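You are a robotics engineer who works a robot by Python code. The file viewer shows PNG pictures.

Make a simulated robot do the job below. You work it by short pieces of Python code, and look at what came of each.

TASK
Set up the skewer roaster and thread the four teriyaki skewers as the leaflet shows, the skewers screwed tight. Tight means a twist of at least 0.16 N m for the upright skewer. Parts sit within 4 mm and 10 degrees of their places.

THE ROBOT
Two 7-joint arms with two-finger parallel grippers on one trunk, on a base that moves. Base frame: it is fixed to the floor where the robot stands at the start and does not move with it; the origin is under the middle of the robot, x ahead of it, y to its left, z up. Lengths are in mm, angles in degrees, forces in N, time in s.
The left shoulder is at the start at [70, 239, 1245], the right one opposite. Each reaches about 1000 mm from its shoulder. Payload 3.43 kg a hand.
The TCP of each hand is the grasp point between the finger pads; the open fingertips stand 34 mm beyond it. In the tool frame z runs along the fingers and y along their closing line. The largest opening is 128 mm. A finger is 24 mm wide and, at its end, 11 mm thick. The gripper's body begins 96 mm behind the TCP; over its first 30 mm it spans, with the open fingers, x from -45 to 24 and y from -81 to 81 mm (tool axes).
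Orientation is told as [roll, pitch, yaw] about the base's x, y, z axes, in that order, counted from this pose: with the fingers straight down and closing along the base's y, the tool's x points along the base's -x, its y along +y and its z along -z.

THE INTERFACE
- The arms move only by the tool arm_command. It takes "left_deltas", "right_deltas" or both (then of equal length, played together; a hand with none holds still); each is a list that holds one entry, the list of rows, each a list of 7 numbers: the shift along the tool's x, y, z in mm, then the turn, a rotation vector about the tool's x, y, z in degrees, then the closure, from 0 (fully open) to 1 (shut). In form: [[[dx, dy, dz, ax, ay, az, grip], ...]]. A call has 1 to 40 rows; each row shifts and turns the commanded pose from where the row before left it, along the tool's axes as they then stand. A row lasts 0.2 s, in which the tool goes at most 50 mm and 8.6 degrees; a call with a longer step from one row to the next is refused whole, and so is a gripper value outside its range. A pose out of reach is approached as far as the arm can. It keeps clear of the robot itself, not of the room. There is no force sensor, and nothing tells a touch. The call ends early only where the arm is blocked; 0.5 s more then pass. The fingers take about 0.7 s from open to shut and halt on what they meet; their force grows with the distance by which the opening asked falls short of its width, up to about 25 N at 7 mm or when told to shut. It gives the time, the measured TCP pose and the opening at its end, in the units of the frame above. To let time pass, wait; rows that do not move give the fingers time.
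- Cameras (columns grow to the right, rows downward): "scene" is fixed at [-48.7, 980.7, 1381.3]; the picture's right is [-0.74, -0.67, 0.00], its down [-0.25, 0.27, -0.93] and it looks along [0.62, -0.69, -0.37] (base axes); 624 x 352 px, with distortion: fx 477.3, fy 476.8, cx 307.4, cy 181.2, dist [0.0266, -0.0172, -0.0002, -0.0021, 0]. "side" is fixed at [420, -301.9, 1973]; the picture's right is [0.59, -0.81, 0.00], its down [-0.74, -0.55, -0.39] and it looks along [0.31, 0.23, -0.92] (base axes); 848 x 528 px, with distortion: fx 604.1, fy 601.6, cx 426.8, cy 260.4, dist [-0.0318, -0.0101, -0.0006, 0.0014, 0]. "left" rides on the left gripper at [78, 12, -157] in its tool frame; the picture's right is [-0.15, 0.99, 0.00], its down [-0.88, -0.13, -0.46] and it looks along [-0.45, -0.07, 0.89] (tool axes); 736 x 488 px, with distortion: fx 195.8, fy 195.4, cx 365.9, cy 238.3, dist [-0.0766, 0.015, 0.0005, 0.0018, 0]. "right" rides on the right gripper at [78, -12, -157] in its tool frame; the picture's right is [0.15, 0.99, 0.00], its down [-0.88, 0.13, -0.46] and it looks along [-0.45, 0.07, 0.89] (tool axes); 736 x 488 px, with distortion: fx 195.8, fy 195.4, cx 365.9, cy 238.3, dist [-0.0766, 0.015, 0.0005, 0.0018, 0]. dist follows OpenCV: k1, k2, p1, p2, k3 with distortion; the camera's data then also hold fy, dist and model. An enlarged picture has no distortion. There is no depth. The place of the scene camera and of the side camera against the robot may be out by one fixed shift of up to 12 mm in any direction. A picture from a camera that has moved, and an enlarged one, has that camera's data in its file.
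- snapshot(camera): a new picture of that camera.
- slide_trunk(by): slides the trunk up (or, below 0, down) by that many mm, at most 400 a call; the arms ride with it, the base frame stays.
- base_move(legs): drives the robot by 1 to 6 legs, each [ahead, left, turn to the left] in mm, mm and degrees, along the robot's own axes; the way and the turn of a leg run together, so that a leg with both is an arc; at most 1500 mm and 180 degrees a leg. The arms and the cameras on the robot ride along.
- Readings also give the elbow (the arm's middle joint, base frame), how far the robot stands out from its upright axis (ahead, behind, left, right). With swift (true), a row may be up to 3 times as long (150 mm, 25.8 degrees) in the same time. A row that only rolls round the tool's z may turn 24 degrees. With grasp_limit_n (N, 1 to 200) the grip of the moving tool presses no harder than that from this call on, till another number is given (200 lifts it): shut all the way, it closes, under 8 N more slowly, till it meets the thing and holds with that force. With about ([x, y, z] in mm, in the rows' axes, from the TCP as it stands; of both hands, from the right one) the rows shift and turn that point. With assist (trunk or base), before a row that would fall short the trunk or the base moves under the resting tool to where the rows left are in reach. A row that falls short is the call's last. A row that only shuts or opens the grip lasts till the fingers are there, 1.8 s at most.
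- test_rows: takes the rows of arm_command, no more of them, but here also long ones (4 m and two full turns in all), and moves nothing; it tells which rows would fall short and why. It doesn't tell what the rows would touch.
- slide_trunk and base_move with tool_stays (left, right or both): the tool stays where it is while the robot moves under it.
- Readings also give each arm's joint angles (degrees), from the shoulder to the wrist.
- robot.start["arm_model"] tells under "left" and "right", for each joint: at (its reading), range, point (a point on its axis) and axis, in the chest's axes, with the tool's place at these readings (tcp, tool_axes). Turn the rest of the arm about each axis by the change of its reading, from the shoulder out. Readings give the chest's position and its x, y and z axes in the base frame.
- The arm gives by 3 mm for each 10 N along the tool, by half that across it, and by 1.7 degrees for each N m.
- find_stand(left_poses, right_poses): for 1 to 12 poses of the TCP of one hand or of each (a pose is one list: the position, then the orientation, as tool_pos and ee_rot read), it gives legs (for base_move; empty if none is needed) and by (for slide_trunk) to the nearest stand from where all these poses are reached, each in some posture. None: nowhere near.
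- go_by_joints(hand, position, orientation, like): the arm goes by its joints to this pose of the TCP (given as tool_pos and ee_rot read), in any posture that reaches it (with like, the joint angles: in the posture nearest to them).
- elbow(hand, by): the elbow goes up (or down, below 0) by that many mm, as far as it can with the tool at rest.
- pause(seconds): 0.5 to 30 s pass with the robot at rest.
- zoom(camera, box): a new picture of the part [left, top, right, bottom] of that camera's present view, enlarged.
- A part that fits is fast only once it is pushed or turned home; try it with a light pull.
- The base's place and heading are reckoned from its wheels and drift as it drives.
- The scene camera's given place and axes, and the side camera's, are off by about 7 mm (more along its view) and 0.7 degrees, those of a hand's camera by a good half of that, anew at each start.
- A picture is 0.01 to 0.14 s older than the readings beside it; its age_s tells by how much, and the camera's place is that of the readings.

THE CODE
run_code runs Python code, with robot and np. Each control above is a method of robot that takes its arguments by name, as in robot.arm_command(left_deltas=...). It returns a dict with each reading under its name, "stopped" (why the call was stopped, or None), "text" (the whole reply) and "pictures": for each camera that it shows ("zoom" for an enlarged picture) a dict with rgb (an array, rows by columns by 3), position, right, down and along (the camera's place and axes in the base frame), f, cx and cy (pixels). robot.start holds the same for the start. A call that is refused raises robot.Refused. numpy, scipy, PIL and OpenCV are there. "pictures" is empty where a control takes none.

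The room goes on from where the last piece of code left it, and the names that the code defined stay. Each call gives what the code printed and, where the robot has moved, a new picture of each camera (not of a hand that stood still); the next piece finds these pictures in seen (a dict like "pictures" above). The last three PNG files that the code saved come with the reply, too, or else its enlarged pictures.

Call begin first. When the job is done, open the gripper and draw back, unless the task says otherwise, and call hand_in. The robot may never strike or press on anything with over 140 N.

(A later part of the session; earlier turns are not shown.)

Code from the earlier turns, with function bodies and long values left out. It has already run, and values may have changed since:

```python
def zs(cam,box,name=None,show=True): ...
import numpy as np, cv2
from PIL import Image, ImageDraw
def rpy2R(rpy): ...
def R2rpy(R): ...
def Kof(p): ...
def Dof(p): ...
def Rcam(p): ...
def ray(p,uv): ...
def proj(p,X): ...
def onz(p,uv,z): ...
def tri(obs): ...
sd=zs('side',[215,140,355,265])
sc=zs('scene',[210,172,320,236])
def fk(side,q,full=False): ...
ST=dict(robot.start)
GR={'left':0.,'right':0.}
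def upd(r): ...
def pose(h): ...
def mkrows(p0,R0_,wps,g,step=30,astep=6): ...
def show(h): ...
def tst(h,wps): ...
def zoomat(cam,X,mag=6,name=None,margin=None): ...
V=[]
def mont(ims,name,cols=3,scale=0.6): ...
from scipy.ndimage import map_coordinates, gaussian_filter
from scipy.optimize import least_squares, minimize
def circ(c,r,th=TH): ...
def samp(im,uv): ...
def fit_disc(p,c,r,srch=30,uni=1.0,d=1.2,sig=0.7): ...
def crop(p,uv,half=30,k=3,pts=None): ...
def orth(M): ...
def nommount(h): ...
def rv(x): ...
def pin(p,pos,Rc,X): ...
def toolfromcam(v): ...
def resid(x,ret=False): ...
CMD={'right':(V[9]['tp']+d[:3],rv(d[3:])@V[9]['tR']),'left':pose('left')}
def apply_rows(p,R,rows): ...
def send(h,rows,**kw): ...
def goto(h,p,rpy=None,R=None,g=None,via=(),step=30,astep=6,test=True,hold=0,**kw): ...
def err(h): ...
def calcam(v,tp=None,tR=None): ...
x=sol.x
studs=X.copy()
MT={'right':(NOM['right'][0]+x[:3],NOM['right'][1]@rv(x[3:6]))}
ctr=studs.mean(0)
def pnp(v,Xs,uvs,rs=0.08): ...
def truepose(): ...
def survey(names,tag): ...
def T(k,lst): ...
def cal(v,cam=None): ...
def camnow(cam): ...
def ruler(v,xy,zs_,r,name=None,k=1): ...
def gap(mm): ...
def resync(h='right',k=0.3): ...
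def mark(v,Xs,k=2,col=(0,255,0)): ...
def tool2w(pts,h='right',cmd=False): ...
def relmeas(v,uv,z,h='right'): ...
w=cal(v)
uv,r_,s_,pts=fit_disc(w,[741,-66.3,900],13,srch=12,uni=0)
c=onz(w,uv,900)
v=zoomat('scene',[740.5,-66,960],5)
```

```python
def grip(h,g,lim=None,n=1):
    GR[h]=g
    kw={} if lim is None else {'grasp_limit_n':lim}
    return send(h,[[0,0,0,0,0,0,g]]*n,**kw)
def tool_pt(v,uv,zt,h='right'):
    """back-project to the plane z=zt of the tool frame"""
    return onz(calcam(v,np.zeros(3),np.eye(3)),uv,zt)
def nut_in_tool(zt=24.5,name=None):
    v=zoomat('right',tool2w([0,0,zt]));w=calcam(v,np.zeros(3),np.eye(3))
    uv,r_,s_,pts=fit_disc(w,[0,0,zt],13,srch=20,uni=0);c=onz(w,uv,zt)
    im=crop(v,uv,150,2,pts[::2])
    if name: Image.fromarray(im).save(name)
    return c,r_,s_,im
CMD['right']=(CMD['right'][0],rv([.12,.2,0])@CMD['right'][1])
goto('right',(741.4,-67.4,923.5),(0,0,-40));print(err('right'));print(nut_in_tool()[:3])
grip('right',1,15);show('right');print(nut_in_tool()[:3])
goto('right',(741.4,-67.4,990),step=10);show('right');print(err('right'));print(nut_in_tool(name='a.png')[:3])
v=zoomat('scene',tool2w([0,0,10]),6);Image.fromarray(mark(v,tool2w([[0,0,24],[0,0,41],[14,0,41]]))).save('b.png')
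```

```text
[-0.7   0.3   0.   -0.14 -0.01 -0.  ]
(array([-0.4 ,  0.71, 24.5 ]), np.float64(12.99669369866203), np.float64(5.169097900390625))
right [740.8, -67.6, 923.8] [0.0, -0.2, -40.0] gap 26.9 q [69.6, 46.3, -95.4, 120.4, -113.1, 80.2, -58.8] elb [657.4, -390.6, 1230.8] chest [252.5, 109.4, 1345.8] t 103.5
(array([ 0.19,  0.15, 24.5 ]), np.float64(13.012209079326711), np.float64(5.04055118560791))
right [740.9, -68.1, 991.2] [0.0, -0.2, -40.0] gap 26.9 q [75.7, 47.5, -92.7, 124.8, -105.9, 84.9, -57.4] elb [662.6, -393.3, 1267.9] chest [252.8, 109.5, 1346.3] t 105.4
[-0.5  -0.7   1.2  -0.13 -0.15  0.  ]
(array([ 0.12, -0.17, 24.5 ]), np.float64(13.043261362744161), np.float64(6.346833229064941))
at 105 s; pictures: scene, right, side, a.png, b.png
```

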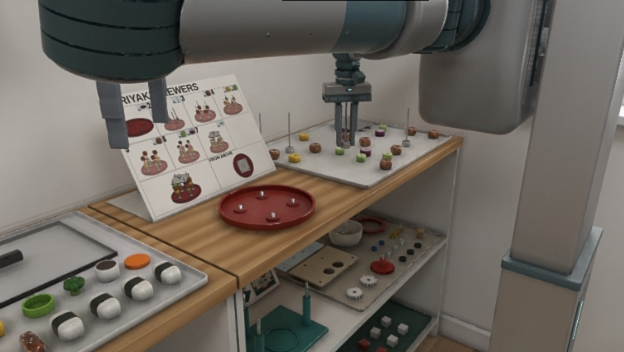

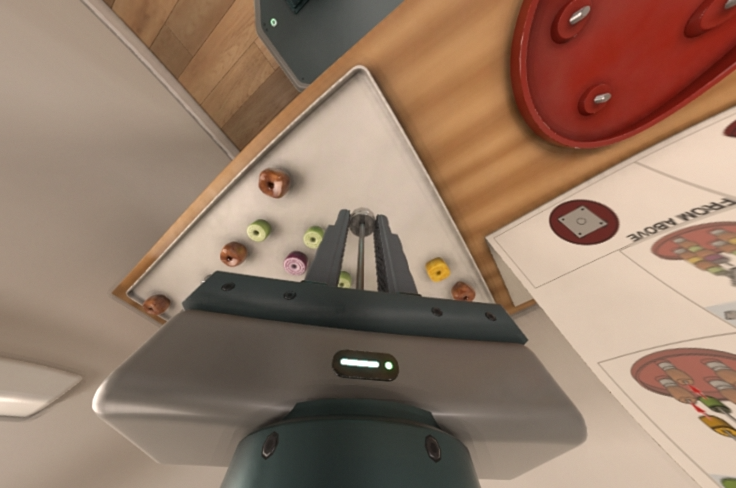

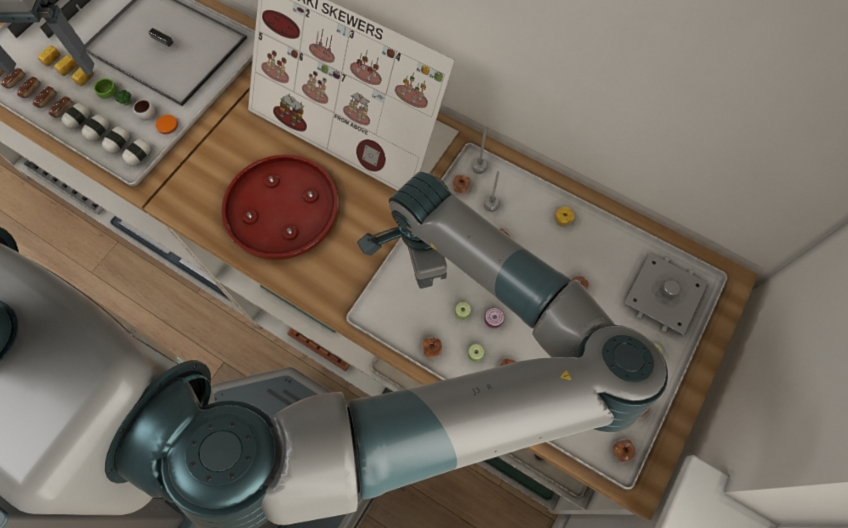

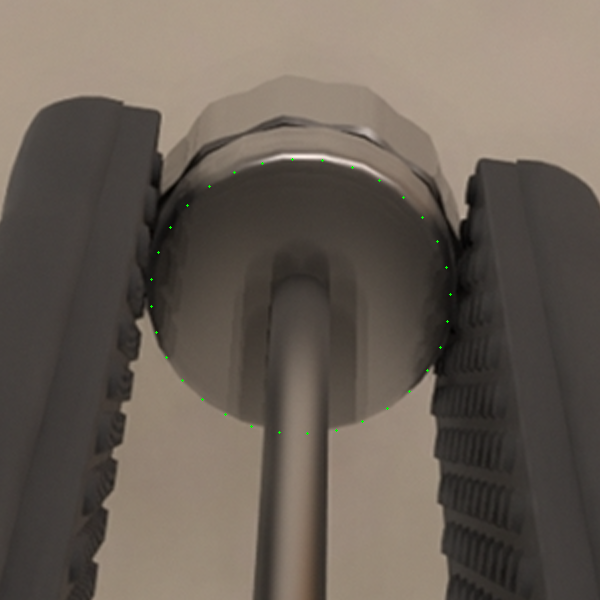

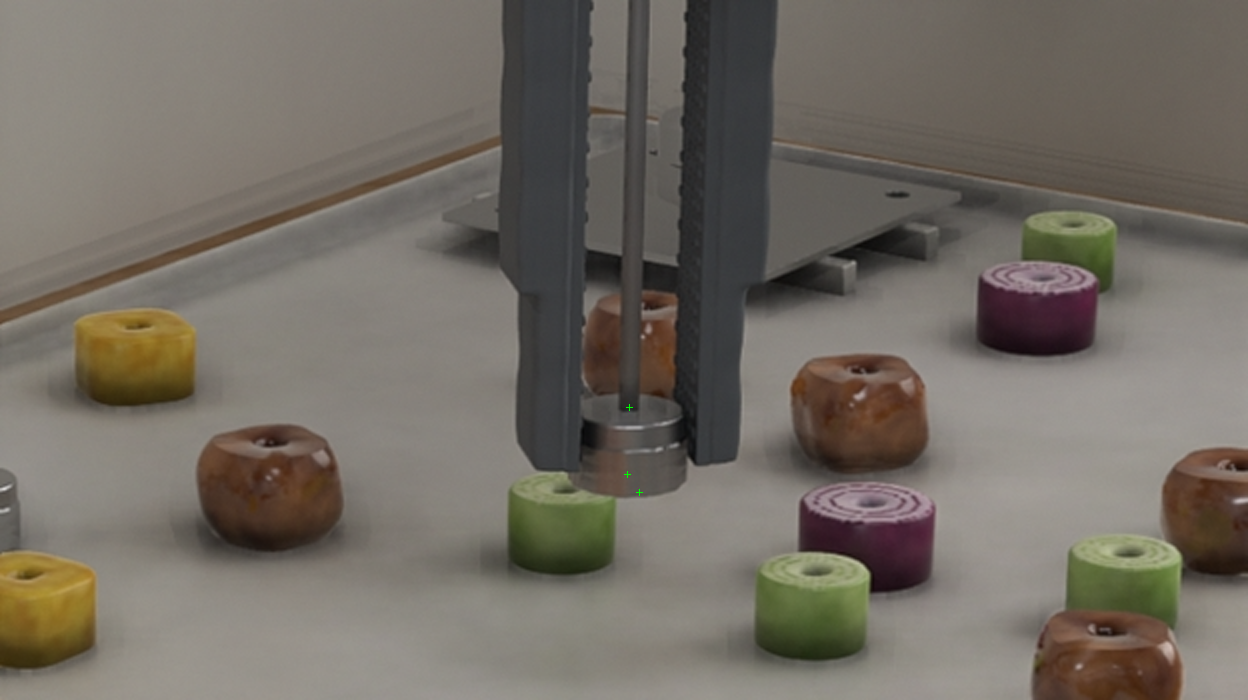

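```python
LM={('s',i):studs[i] for i in range(4)}
def visible(X_,g=None):
    """rough test that a world point is not hidden by the gripper in the right camera"""
    p,R=pose('right');t=R.T@(X_-p);c=MT['right'][0];g=ST['right_finger_gap'] if g is None else g
    for z in np.linspace(-110,min(42,t[2]-1),60):
        q=c+(t-c)*(z-c[2])/(t[2]-c[2])
        if z<-94 and -50<q[0]<28 and abs(q[1])<85: return False
        if -96<z<36 and abs(q[0])<17 and g/2-4<abs(q[1])<g/2+(16 if z>0 else 24): return False
        if 20<z and np.hypot(q[0],q[1])<19 and HOLD: return False
        if HOLD and np.hypot(q[0],q[1])<6: return False
    return True
HOLD=True
def locate(idx=(0,1,2,3),dbg=None):
    Xs=[];obs=[];ims=[]
    for i in idx:
        if not visible(studs[i]): continue
        v=zoomat('right',studs[i]);w=cal(v);uv,r_,s_,pts=fit_disc(w,studs[i],2.8,srch=14)
        ims.append(crop(v,uv,30,3,pts[::4]))
        if abs(r_-2.82)<0.25: obs.append((v,uv,studs[i]))
    if dbg and ims: mont(ims,dbg,4,1)
    if not obs: return None
    return pnp2(obs)
def pnp2(obs):
    v=obs[0][0];h='right';p2,R2=toolfromcam(v);tp=(v['tp']+p2)/2;tR=orth(v['tR']+R2)
    def f(d):
        p=tp+d[:3];R=rv(d[3:])@tR
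        return np.concatenate([d[:3]/0.6,d[3:]/0.07]+[(pin(v,p+R@MT[h][0],R@MT[h][1],X_)[0]-uv)/0.6 for v,uv,X_ in obs])
    s=least_squares(f,np.zeros(6),loss='soft_l1',f_scale=2)
    return tp+s.x[:3],rv(s.x[3:])@tR,len(obs),np.abs(s.fun[6:]).max()*0.6
s=studs[1]
goto('right',(s[0],s[1],975),(0,0,75),via=[((741,100,990),rpy2R((0,0,20)))],step=20)
show('right')
goto('right',(s[0],s[1],946),step=6);show('right');print(err('right'))
p,R,n,e=locate(dbg='a.png');print(p,R2rpy(R),n,e,'nut bottom - stud',p+R@[0.1,0,41]-s)
print(nut_in_tool()[:3])
a=zoomat('scene',s+[0,0,5],10);b=zoomat('side',s+[0,0,5],10);mont([a['rgb'],b['rgb']],'b.png',2,1)
```

```text
right [768.6, 236.6, 973.2] [-0.2, -0.1, 74.6] gap 26.9 q [81.1, 5.1, -99.4, 94.0, -100.2, 80.4, -159.9] elb [759.2, -97.9, 1272.7] chest [253.8, 112.7, 1345.1] t 110.0
right [770.6, 235.8, 945.7] [-0.2, -0.1, 74.6] gap 26.9 q [78.9, 4.8, -100.9, 92.2, -102.2, 78.6, -160.7] elb [755.9, -97.0, 1257.0] chest [253.8, 112.5, 1345.1] t 111.6
[ 0.06  0.79 -0.3   0.04 -0.22 -0.4 ]
[770.51 236.81 945.6 ] [-0.23 -0.13 74.66] 2 0.2337352773416228 nut bottom - stud [0.13 1.75 3.58]
(array([ 0.13, -0.33, 24.5 ]), np.float64(12.985450692268797), np.float64(6.696579933166504))
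at 112 s; pictures: scene, right, side, a.png, b.png
```

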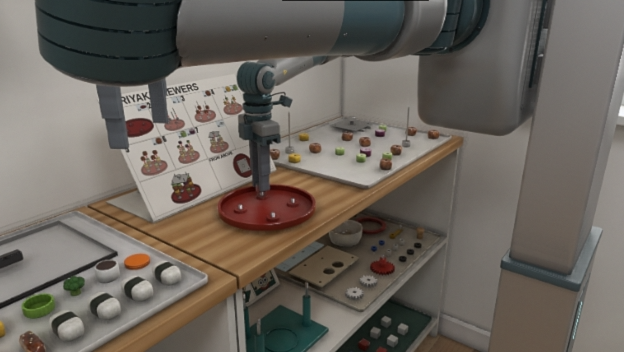

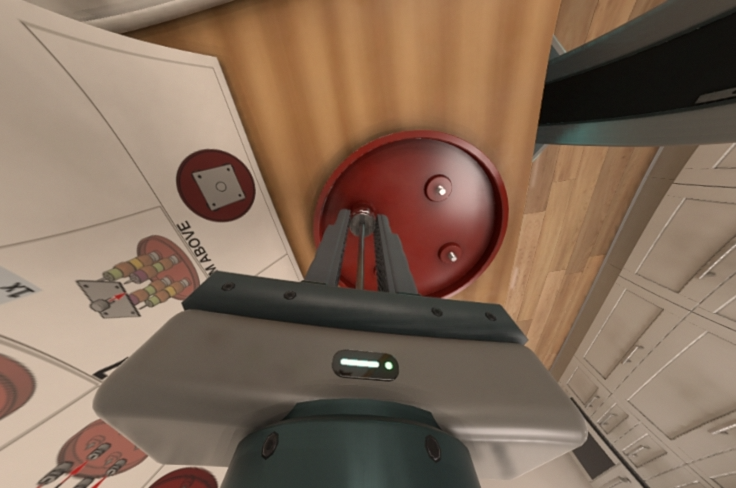

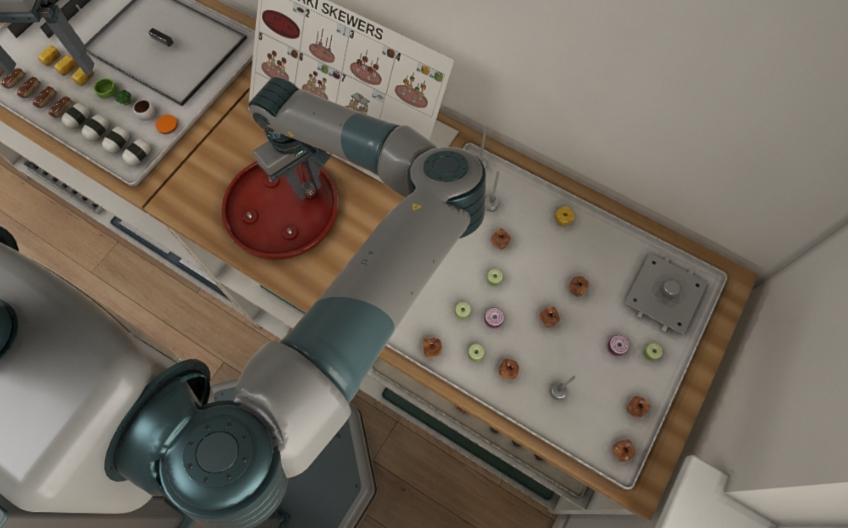

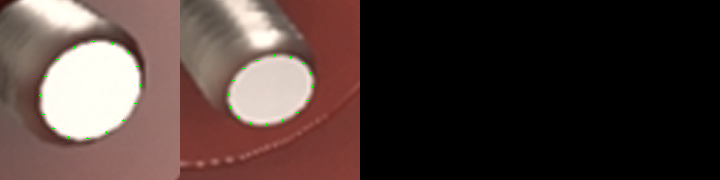

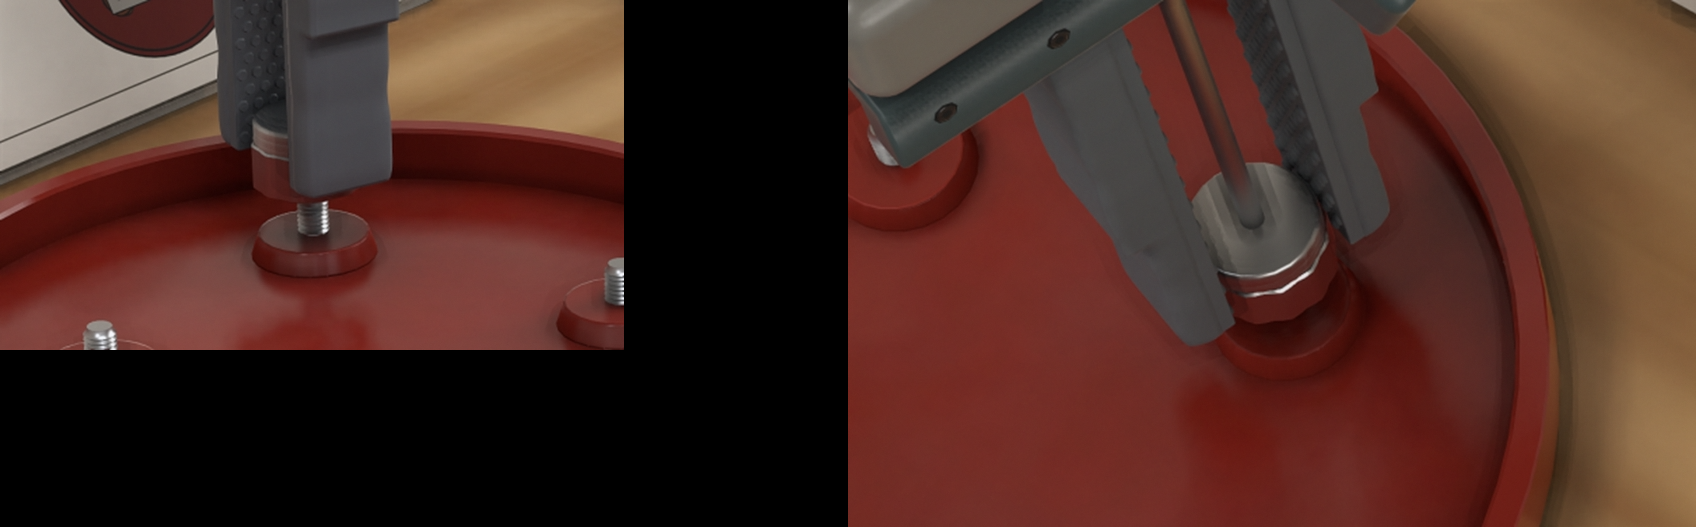

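```python
def nudge(d,h='right',**kw): return goto(h,CMD[h][0]+np.array(d,float),test=False,**kw)
def side_nut(xy,ztop):
    v=zoomat('side',[*xy,ztop],6);w=cal(v);uv,r_,s_,pts=fit_disc(w,[*xy,ztop],13,srch=12,uni=0);return onz(w,uv,ztop),r_,s_,crop(v,uv,70,3,pts[::2])
nudge([0,-1.5,-1.5])
p,R,n,e=locate();print(p,R2rpy(R),n,e,'nut bottom - stud',p+R@[0.1,-.2,41]-s,err('right'))
c,r_,s_,im=side_nut(s[:2],p[2]-24.5);print(c-s,r_,s_)
a=zoomat('scene',s+[0,0,5],12);mont([im,mark(a,circ(s+[0,0,p[2]-41-s[2]],14.3)[::4],1)],'a.png',2,1)
```

```text
[769.88 235.23 944.14] [-0.32 -0.11 74.65] 2 0.10246110477635284 nut bottom - stud [-0.26  0.08  2.12] [-0.54  1.29  0.2   0.02 -0.32 -0.4 ]
[-3.21 -5.08 18.62] 11.513602054114264 5.487949371337891
at 112 s; pictures: scene, side, a.png
```

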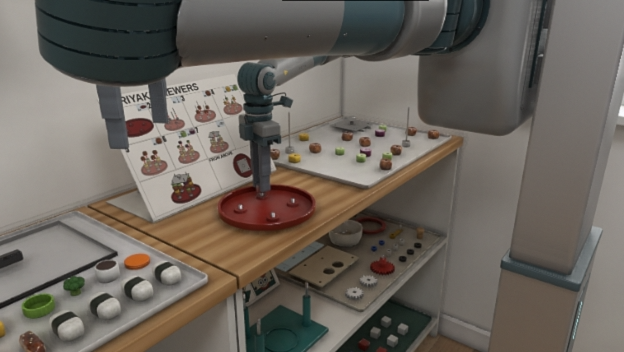

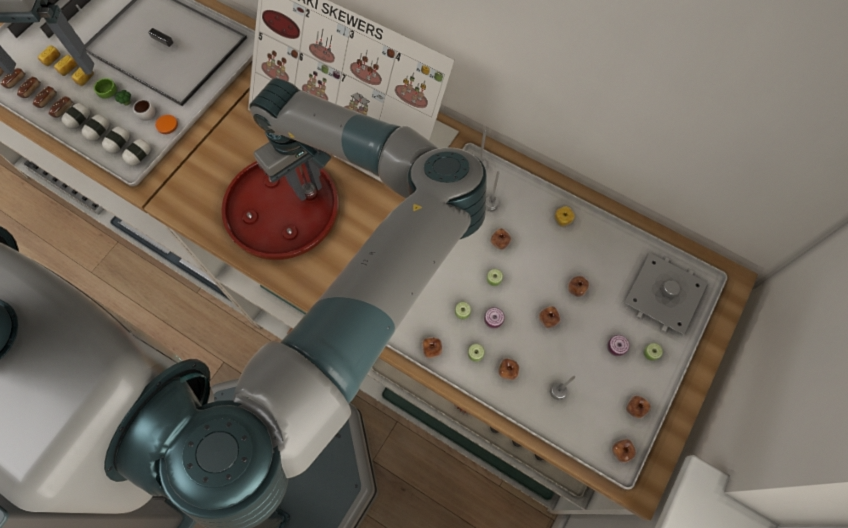

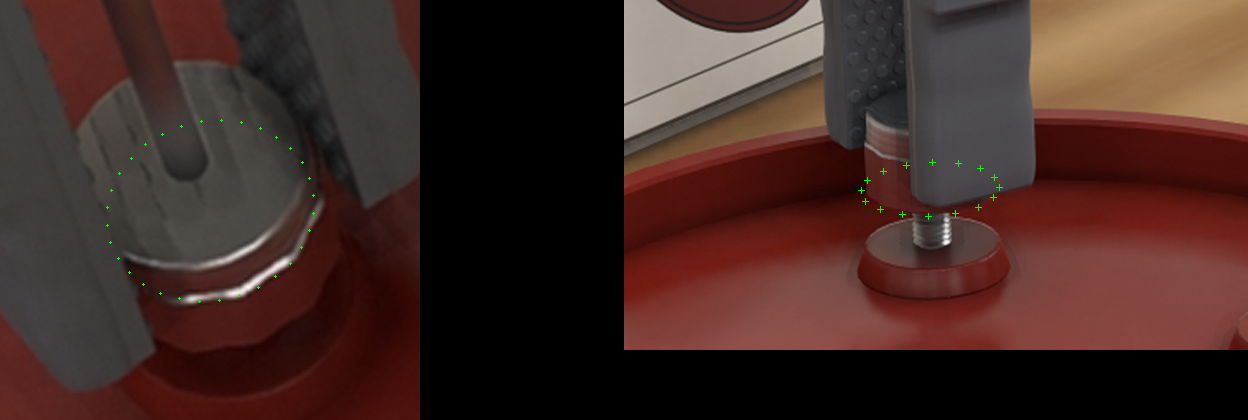

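```python
for k in range(6):
    nudge([0,0,-1.2])
    p,R,n,e=locate();d=p-CMD['right'][0]
    print(k,'bottom-stud',p+R@[0.1,-.2,41]-s,'true-cmd',d,R2rpy(R),n,round(e,2),'nut',nut_in_tool()[0])
    if d[2]>1.6: break
a=zoomat('scene',s+[0,0,0],12,'a.png')
```

```text
0 bottom-stud [-0.74 -0.22  0.98] true-cmd [-1.08  1.41 -0.31] [-0.23 -0.09 74.66] 2 0.2 nut [ 0.12 -0.32 24.5 ]
1 bottom-stud [-0.66  0.11 -0.8 ] true-cmd [-1.01  1.73 -0.88] [-0.23 -0.11 74.64] 2 0.29 nut [ 0.12 -0.32 24.5 ]
2 bottom-stud [-0.7   0.31 -1.27] true-cmd [-1.11  1.86 -0.16] [-0.3  -0.22 74.65] 2 0.05 nut [ 0.12 -0.32 24.5 ]
3 bottom-stud [-0.33  0.44 -1.8 ] true-cmd [-0.68  2.    0.52] [-0.21 -0.19 74.68] 2 0.17 nut [ 0.12 -0.32 24.5 ]
4 bottom-stud [ 0.05  0.72 -4.43] true-cmd [-0.28  2.16 -0.91] [-0.13 -0.35 74.68] 2 0.06 nut [ 0.1  -0.32 24.5 ]
5 bottom-stud [ 0.2   0.73 -4.69] true-cmd [-0.12  2.24  0.03] [-0.15 -0.25 74.74] 2 0.4 nut [ 0.13 -0.02 24.5 ]
at 115 s; pictures: scene, right, side, a.png
```

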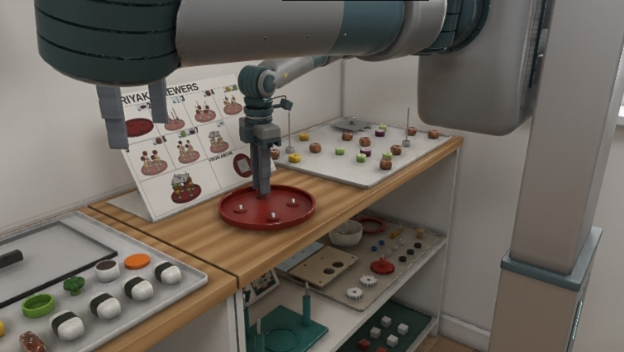

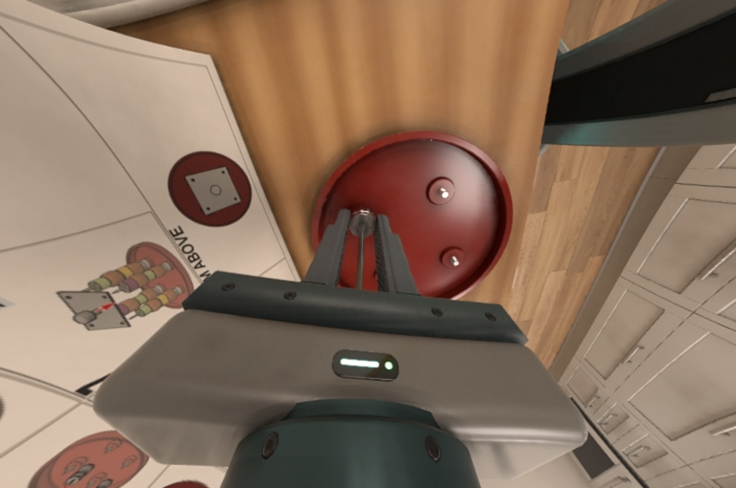

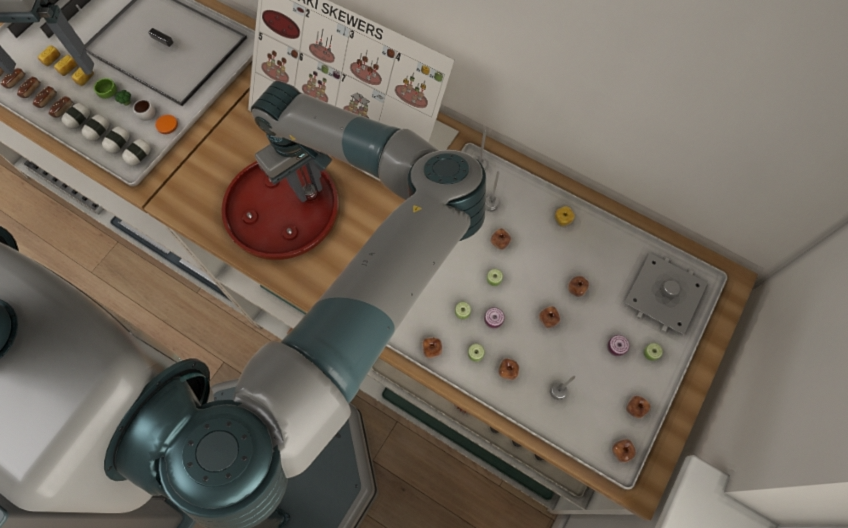

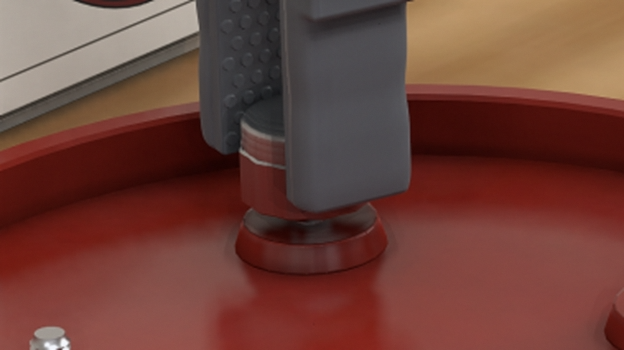

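```python
nudge([0,-0.5,0])
for k in range(5):
    nudge([0,0,-1.0])
    p,R,n,e=locate();d=p-CMD['right'][0]
    print(k,'bottom-stud',p+R@[0.1,-.2,41]-s,'true-cmd',d,R2rpy(R),n,round(e,2),'nut',nut_in_tool()[0])
    if d[2]>1.4: break
a=zoomat('scene',s+[0,0,0],12,'a.png')
```

```text
0 bottom-stud [ 0.19  0.69 -4.64] true-cmd [-0.08  2.7   1.07] [-0.08 -0.23 74.73] 2 0.39 nut [ 0.13 -0.01 24.5 ]
1 bottom-stud [ 0.17  0.77 -4.71] true-cmd [-0.13  2.8   2.01] [-0.14 -0.21 74.73] 2 0.45 nut [ 0.13 -0.01 24.5 ]
at 116 s; pictures: scene, side, a.png
```

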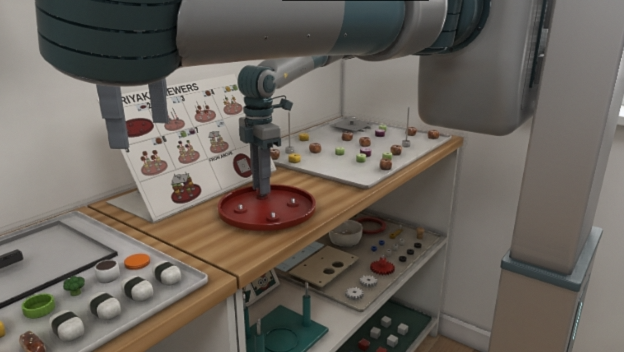

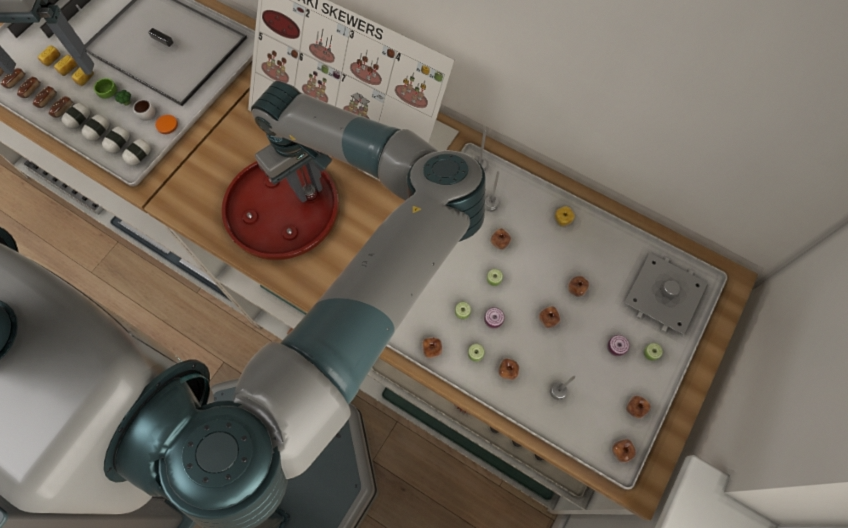

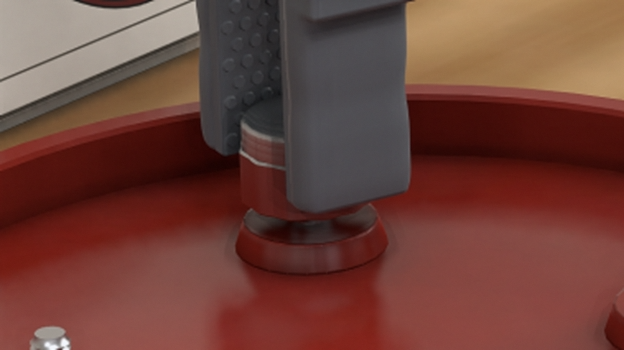

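```python
def dish_side(idx=(2,3),cam='side'):
    out={}
    for i in idx:
        v=zoomat(cam,studs[i],6);w=cal(v);uv,r_,s_,pts=fit_disc(w,studs[i],2.8,srch=12);out[i]=onz(w,uv,studs[i][2])-studs[i]
    return out
def roll(deg,dz=0,per=12,h='right',**kw):
    n=int(np.ceil(abs(deg)/per));return send(h,[[0,0,dz/n,0,0,deg/n,GR[h]]]*n,**kw)
print(dish_side())
nudge([0,0.9,0])
for k in range(5):
    roll(64,0.22)
    L_=locate()
    if L_: p,R,n,e=L_;d=p-CMD['right'][0];print(k,'bottom-stud',p+R@[0.1,0,41]-s,'true-cmd',d,n,round(e,2),'err',err('right'),'J7',ST['right_joint angles'][6],ST['right_finger_gap'],nut_in_tool()[0])
    print('   dish',dish_side())
a=zoomat('scene',s+[0,0,0],12,'a.png')
```

```text
{2: array([-0.62,  0.84,  0.  ]), 3: array([-0.36,  1.13, -0.  ])}
0 bottom-stud [ 0.81  0.31 -4.87] true-cmd [0.65 1.55 2.07] 3 0.54 err [ 0.76  0.49  2.02 -0.14 -0.33  0.1 ] J7 -98.6 26.7 [ 0.04 -0.27 24.5 ]
   dish {2: array([-0.6 ,  0.83,  0.  ]), 3: array([-0.4 ,  1.12, -0.  ])}
1 bottom-stud [ 0.7  -0.61 -5.09] true-cmd [0.62 0.55 2.07] 3 0.44 err [ 0.66 -0.81  2.64 -0.24 -0.18  0.3 ] J7 -36.5 26.7 [-0.01 -0.08 24.5 ]
   dish {2: array([-0.62,  0.84,  0.  ]), 3: array([-0.38,  1.11, -0.  ])}
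2 bottom-stud [-0.16 -0.97 -5.2 ] true-cmd [-0.34  0.07  2.18] 3 0.65 err [ 1.06 -0.51  2.36 -0.09 -0.18  0.1 ] J7 24.6 26.7 [ 0.07 -0.19 24.5 ]
   dish {2: array([-0.6 ,  0.84,  0.  ]), 3: array([-0.37,  1.12, -0.  ])}
3 bottom-stud [-0.74 -0.47 -5.18] true-cmd [-1.    0.64  2.41] 1 0.12 err [-0.84 -0.21  2.48 -0.   -0.2   0.1 ] J7 85.7 26.7 [ 0.19  0.05 24.5 ]
   dish {2: array([-0.6 ,  0.84,  0.  ]), 3: array([-0.39,  1.1 , -0.  ])}
4 bottom-stud [-0.77  0.39 -6.47] true-cmd [-0.9   1.7   1.34] 1 0.18 err [-1.54  0.19  2.   -0.18 -0.08 -0.1 ] J7 147.7 26.7 [ 0.2  -0.09 24.5 ]
   dish {2: array([-0.6 ,  0.82,  0.  ]), 3: array([-0.36,  1.11, -0.  ])}
at 125 s; pictures: scene, right, side, a.png
```

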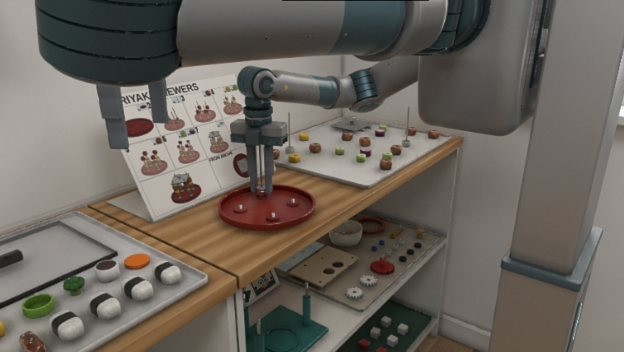

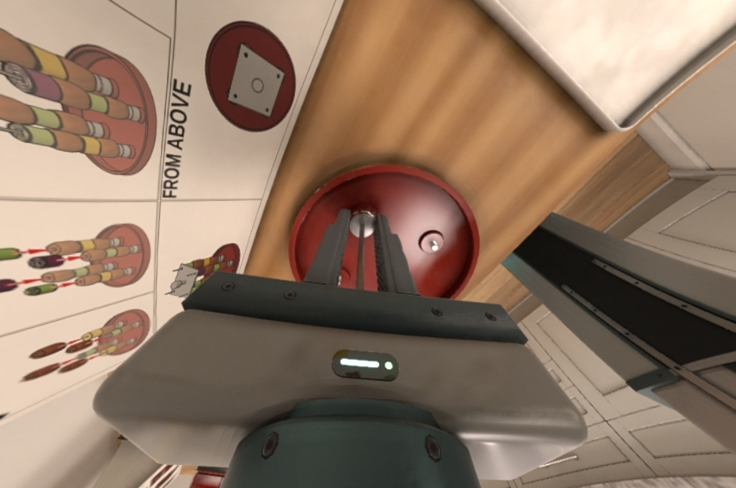

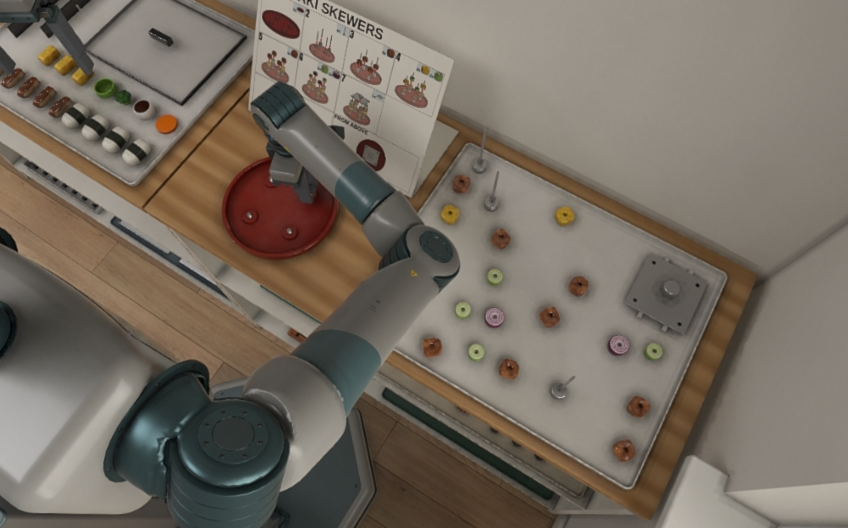

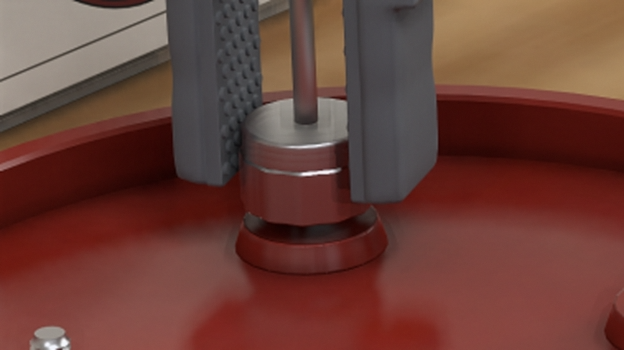

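```python
w=cal(sd,'side')
print([onz(w,fit_disc(w,studs[i],2.8,srch=12)[0],studs[i][2])-studs[i] for i in range(4)])
show('right')
nudge([0,0,1.8]);grip('right',gap(40));print(err('right'),nut_in_tool()[:3])
a=zoomat('scene',s+[0,0,0],12)
roll(-300,0,per=20);show('right');print(err('right'),nut_in_tool()[:3])
b=zoomat('scene',s+[0,0,0],12);mont([a['rgb'],b['rgb']],'a.png',2,1)
```

```text
[array([-0.6 ,  0.88,  0.  ]), array([-0.45,  0.88,  0.  ]), array([-0.63,  0.82,  0.  ]), array([-0.5 ,  1.03, -0.  ])]
right [769.0, 234.1, 936.2] [0.0, 0.2, 114.9] gap 26.7 q [56.2, 3.5, -72.4, 91.4, -124.7, 103.4, 147.7] elb [696.6, -95.1, 1114.1] chest [253.0, 112.0, 1345.4] t 125.3
[ 0.46 -0.11  1.7   0.08 -0.4  -0.3 ] (array([-0.51,  0.51, 24.5 ]), np.float64(12.806262787448231), np.float64(8.791988372802734))
right [770.9, 235.4, 936.3] [-0.1, -0.1, 54.7] gap 39.5 q [80.8, 4.2, -104.8, 91.6, -100.3, 74.9, -140.4] elb [756.9, -90.6, 1268.3] chest [253.9, 112.5, 1344.1] t 129.9
[ 0.36  1.49  0.3   0.02 -0.14 -0.3 ] (array([ 0.9 , -0.41, 24.5 ]), np.float64(13.154207498222444), np.float64(8.591794967651367))
at 130 s; pictures: scene, right, side, a.png
```

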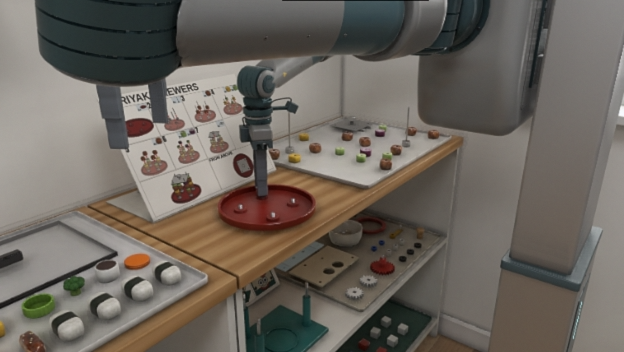

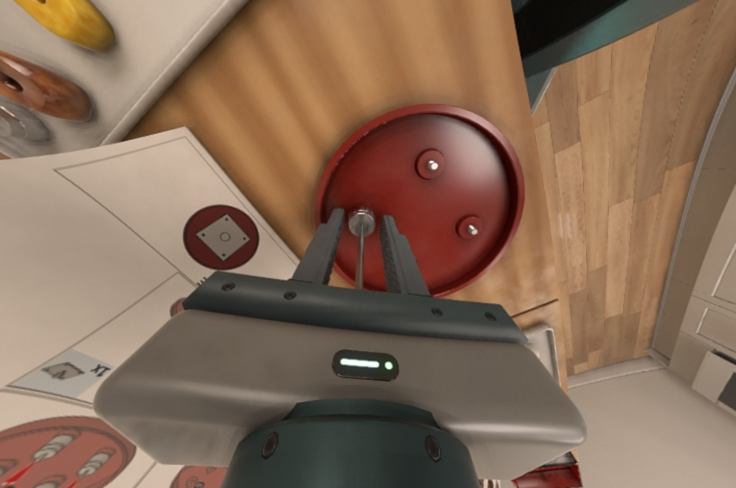

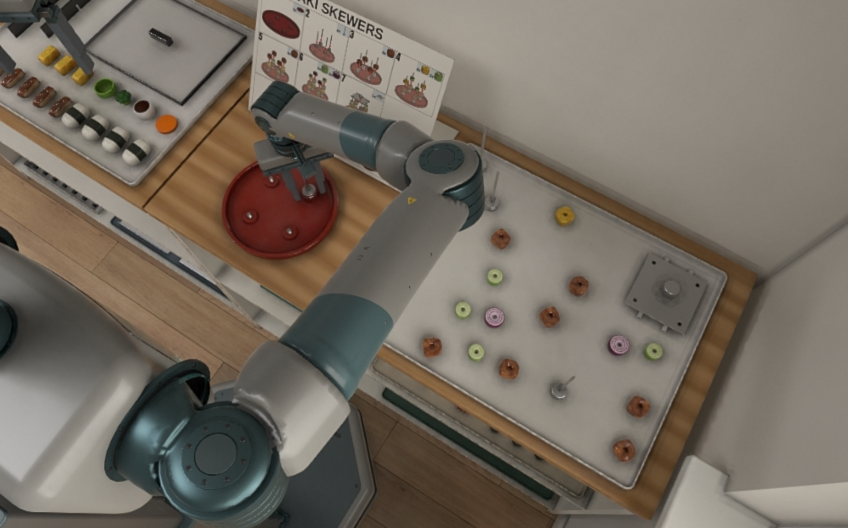

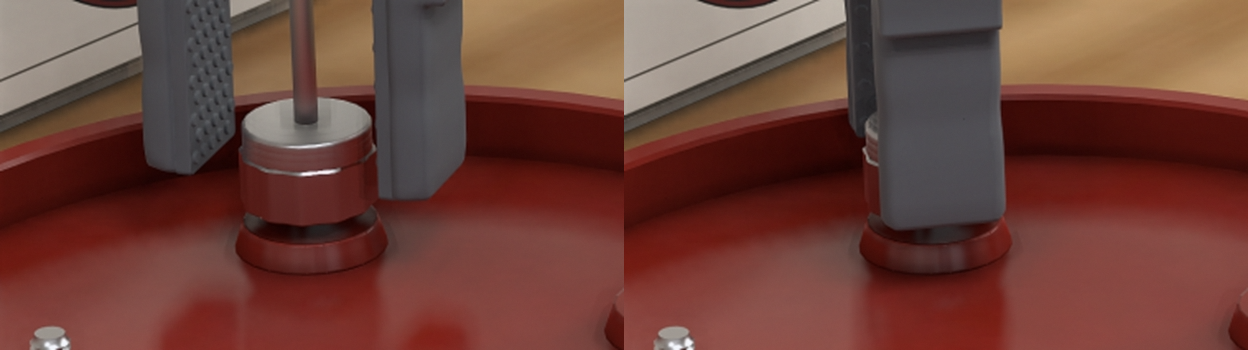

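```python
def edge_map(ws,c,rs,zs_,th=None):
    th=np.linspace(0,2*np.pi,180,endpoint=False) if th is None else th
    M=np.zeros((len(zs_),len(rs)))
    for w in ws:
        im=gaussian_filter(w['rgb'].astype(np.float32),(.8,.8,0));G=np.sqrt((np.gradient(im,axis=0)**2+np.gradient(im,axis=1)**2).sum(-1));G=np.sqrt(G);H_,W_=G.shape
        Rr_,Tt=np.meshgrid(rs,th,indexing='ij')
        for a,z in enumerate(zs_):
            X_=np.c_[c[0]+(Rr_*np.cos(Tt)).ravel(),c[1]+(Rr_*np.sin(Tt)).ravel(),np.full(Rr_.size,z)]
            uv=pin(w,w['position'],Rcam(w),X_);g=map_coordinates(G,[uv[:,1],uv[:,0]],order=1,cval=np.nan).reshape(Rr_.shape)
            M[a]+=np.nan_to_num(np.nanmean(g,1))
    return M/len(ws)
ws=[]
for k,v in enumerate(V):
    d=x[18+6*k:24+6*k];ws.append(calcam(v,v['tp']+d[:3],rv(d[3:])@v['tR']))
import warnings;warnings.simplefilter('ignore')
rs=np.arange(100,120,.25);zz=np.arange(905,874,-.25)
M=edge_map([ws[i] for i in(1,3,4,6,8,9)]+[cal(sc,'scene')]*2+[cal(sd,'side')],ctr,rs,zz)
from scipy.ndimage import maximum_filter
pk=np.argwhere(M==maximum_filter(M,9));pk=sorted(pk,key=lambda a:-M[tuple(a)])[:8]
for a,b in pk: print(rs[b],zz[a],M[a,b])
Image.fromarray(cv2.resize(((M-M.min())/(M.max()-M.min())*255).astype(np.uint8),None,fx=5,fy=5)).save('a.png')
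az=np.degrees(np.arctan2(*((studs[0]+studs[3])/2-ctr)[1::-1]));print(az,ctr)
u=np.array([np.cos(np.radians(az)),np.sin(np.radians(az)),0])
RL=rpy2R((0,55,az));tipL=ctr*[1,1,0]+u*111+[0,0,898];pL=tipL-RL@[-12,0,34];print(pL)
print(tst('left',[(pL+[0,60,120],(0,55,az)),(pL+[0,0,30],(0,55,az)),(pL,(0,55,az))]));show('left')
```

```text
108.75 898.25 4.045847283469306
115.75 898.75 3.7977795600891113
108.5 874.5 2.1543717649247913
106.5 879.0 2.151789016193814
114.5 882.75 2.1260657442940607
115.75 879.5 2.1204364564683704
113.5 878.0 2.0962631834877863
103.5 887.25 2.076921198103163
102.85321879217199 [716.63 268.91 901.16]
[687.27 397.57 927.33]
every row is in reach
left [611.6, 618.1, 1198.0] [-0.2, 0.0, 34.2] gap 128.0 q [96.2, 86.8, -80.0, 125.9, -80.2, 102.6, -110.0] elb [322.7, 782.5, 1357.3] chest [253.9, 112.5, 1344.1] t 129.9
at 130 s; pictures: scene, side, a.png
```

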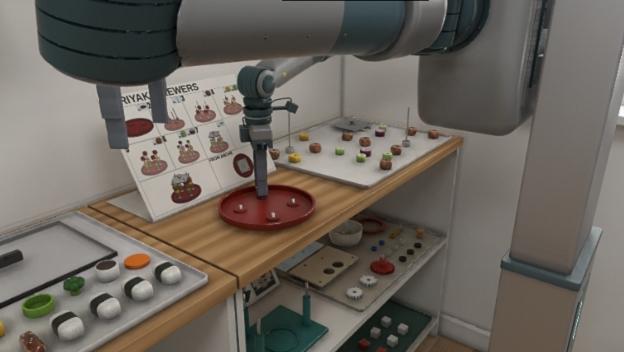

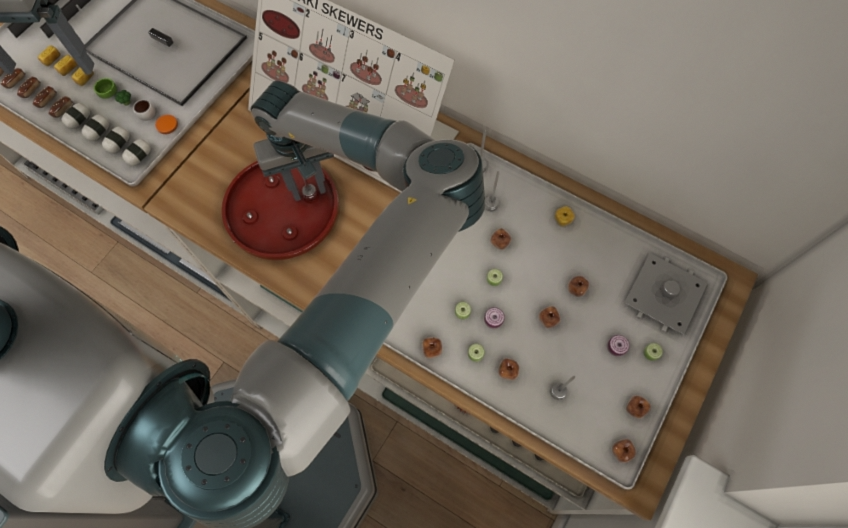

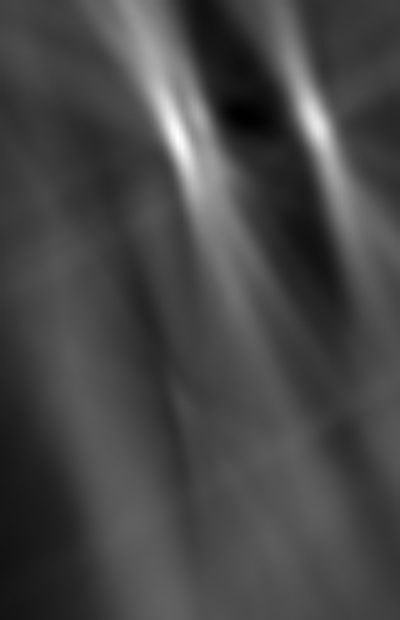

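```python
tipL=ctr*[1,1,0]+u*112.3+[0,0,899];pL=tipL-RL@[-12,0,34]
CMD['left']=pose('left')
goto('left',pL+[-10,60,130],R=RL,g=1,step=25);show('left');print(err('left'))
goto('left',pL+[0,0,20],R=RL,step=12);show('left');print(err('left'))
v=zoomat('scene',tipL+[0,0,15],6);a=mark(v,np.r_[tool2w([[-12,11,34],[-12,-11,34],[12,11,34],[12,-11,34]],'left'),[tipL]],1)
v=zoomat('side',tipL+[0,0,15],6);b=mark(v,np.r_[tool2w([[-12,11,34],[-12,-11,34],[12,11,34],[12,-11,34]],'left'),[tipL]],1)
mont([a,b],'a.png',2,1)
```

```text
left [679.1, 459.9, 1058.7] [0.2, 54.8, 102.8] gap 0.0 q [68.9, 83.4, -91.6, 116.3, -44.1, 44.1, -81.2] elb [346.4, 779.3, 1317.1] chest [254.1, 112.5, 1344.1] t 133.4
[ 2.12  1.06  0.37  0.17  0.16 -0.22]
left [687.1, 397.2, 949.6] [0.2, 54.9, 102.9] gap 0.0 q [61.7, 71.9, -99.4, 112.5, -45.2, 29.1, -87.7] elb [412.5, 758.8, 1262.9] chest [253.6, 111.5, 1345.2] t 136.2
[ 0.12 -1.64  1.27  0.07  0.13 -0.12]
at 136 s; pictures: scene, left, side, a.png
```

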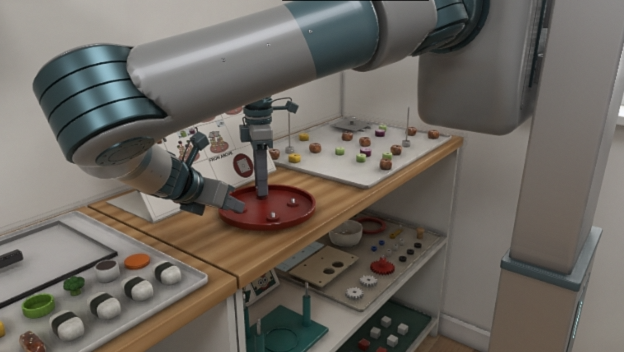

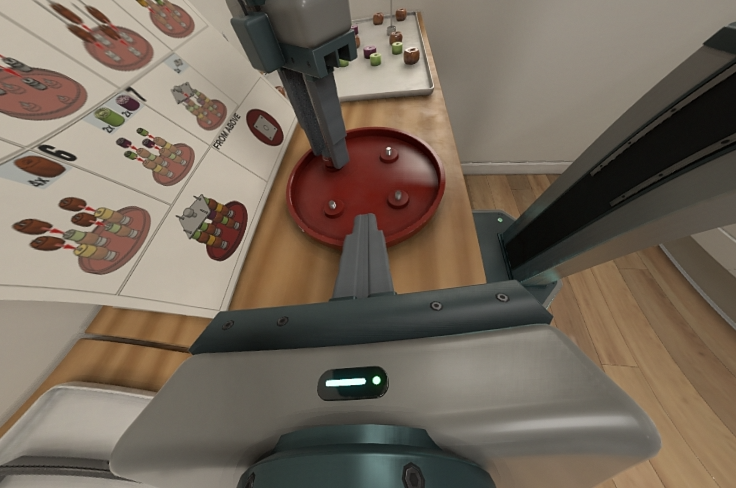

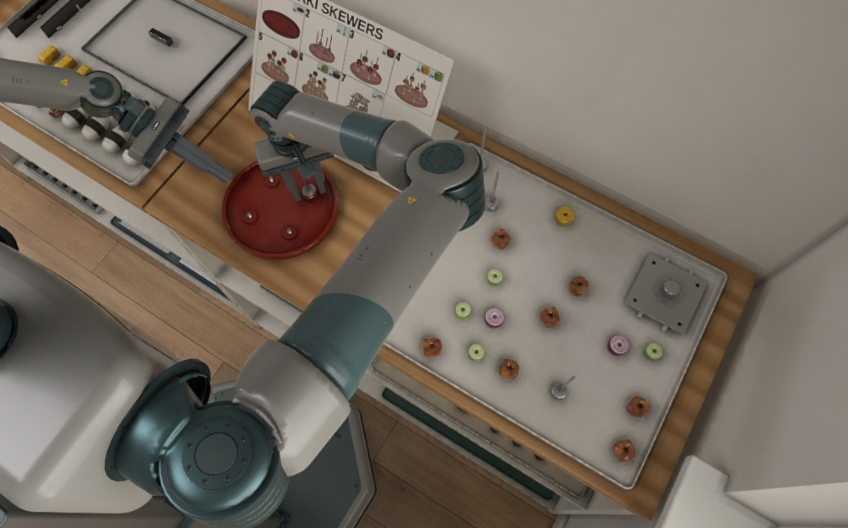

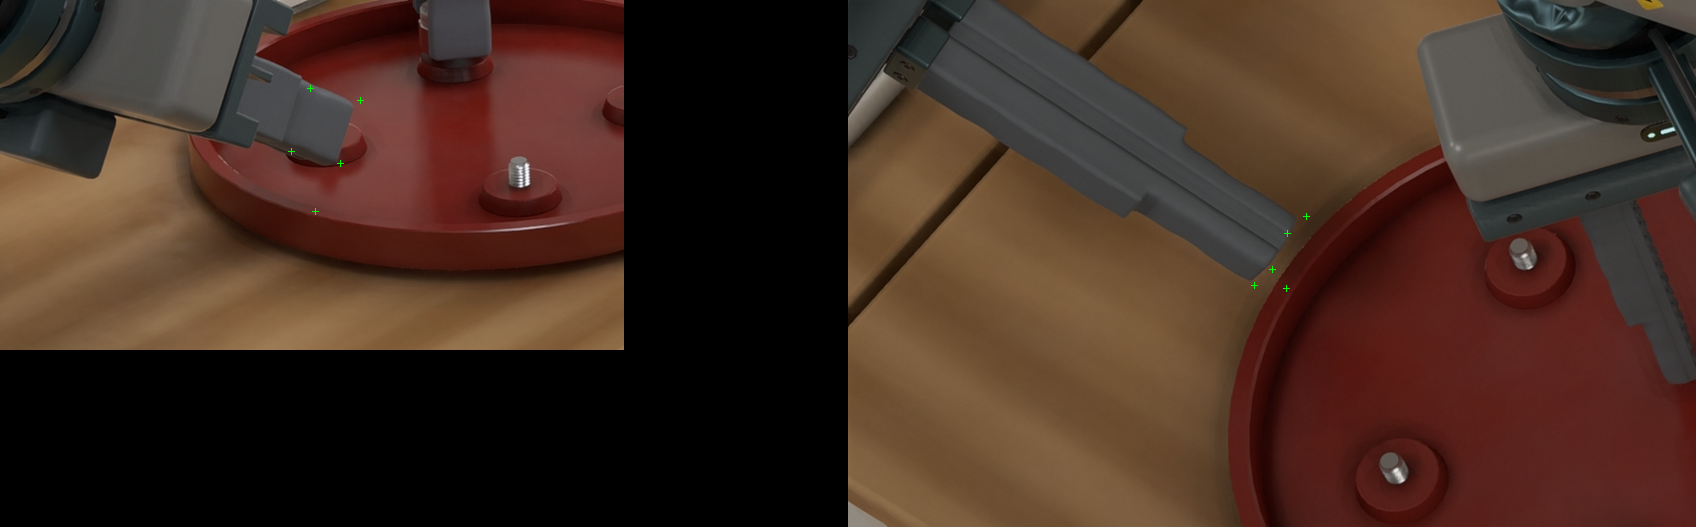

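```python
pL=pL-u*0.5
goto('left',pL+[0,0,3],step=4);print(err('left'))
for k in range(6):
    nudge([0,0,-1.2],'left');e=err('left');print(ST['left_tool_pos'],e)
    if e[2]>2.6: break
print(dish_side((0,2,3)))
v=zoomat('scene',tipL+[0,0,5],8);a=v['rgb']
v=zoomat('side',tipL+[0,0,5],8);b=v['rgb']
mont([a,b],'a.png',2,1)
print(err('right'),nut_in_tool()[:3])
```

```text
[-0.39  0.25  0.97  0.07  0.13 -0.12]
[686.6, 398.4, 932.2] [-0.49  0.05  2.07  0.17  0.16 -0.12]
[687.6, 398.0, 928.8] [ 0.51 -0.35 -0.13  0.16  0.21 -0.2 ]
[687.6, 397.9, 928.8] [ 0.51 -0.45  1.07  0.07  0.13 -0.12]
[687.2, 397.6, 928.7] [ 0.11 -0.75  2.17  0.08  0.08 -0.14]
[687.6, 397.7, 928.7] [ 0.51 -0.65  3.37 -0.1  -0.02 -0.15]
{0: array([-0.1 ,  0.69,  0.  ]), 2: array([-0.6 ,  0.86,  0.  ]), 3: array([-0.37,  1.13, -0.  ])}
[-0.04  0.99  0.4   0.05 -0.28 -0.4 ] (array([ 0.32, -0.45, 24.5 ]), np.float64(13.12206219234065), np.float64(8.576282501220703))
at 140 s; pictures: scene, left, side, a.png
```

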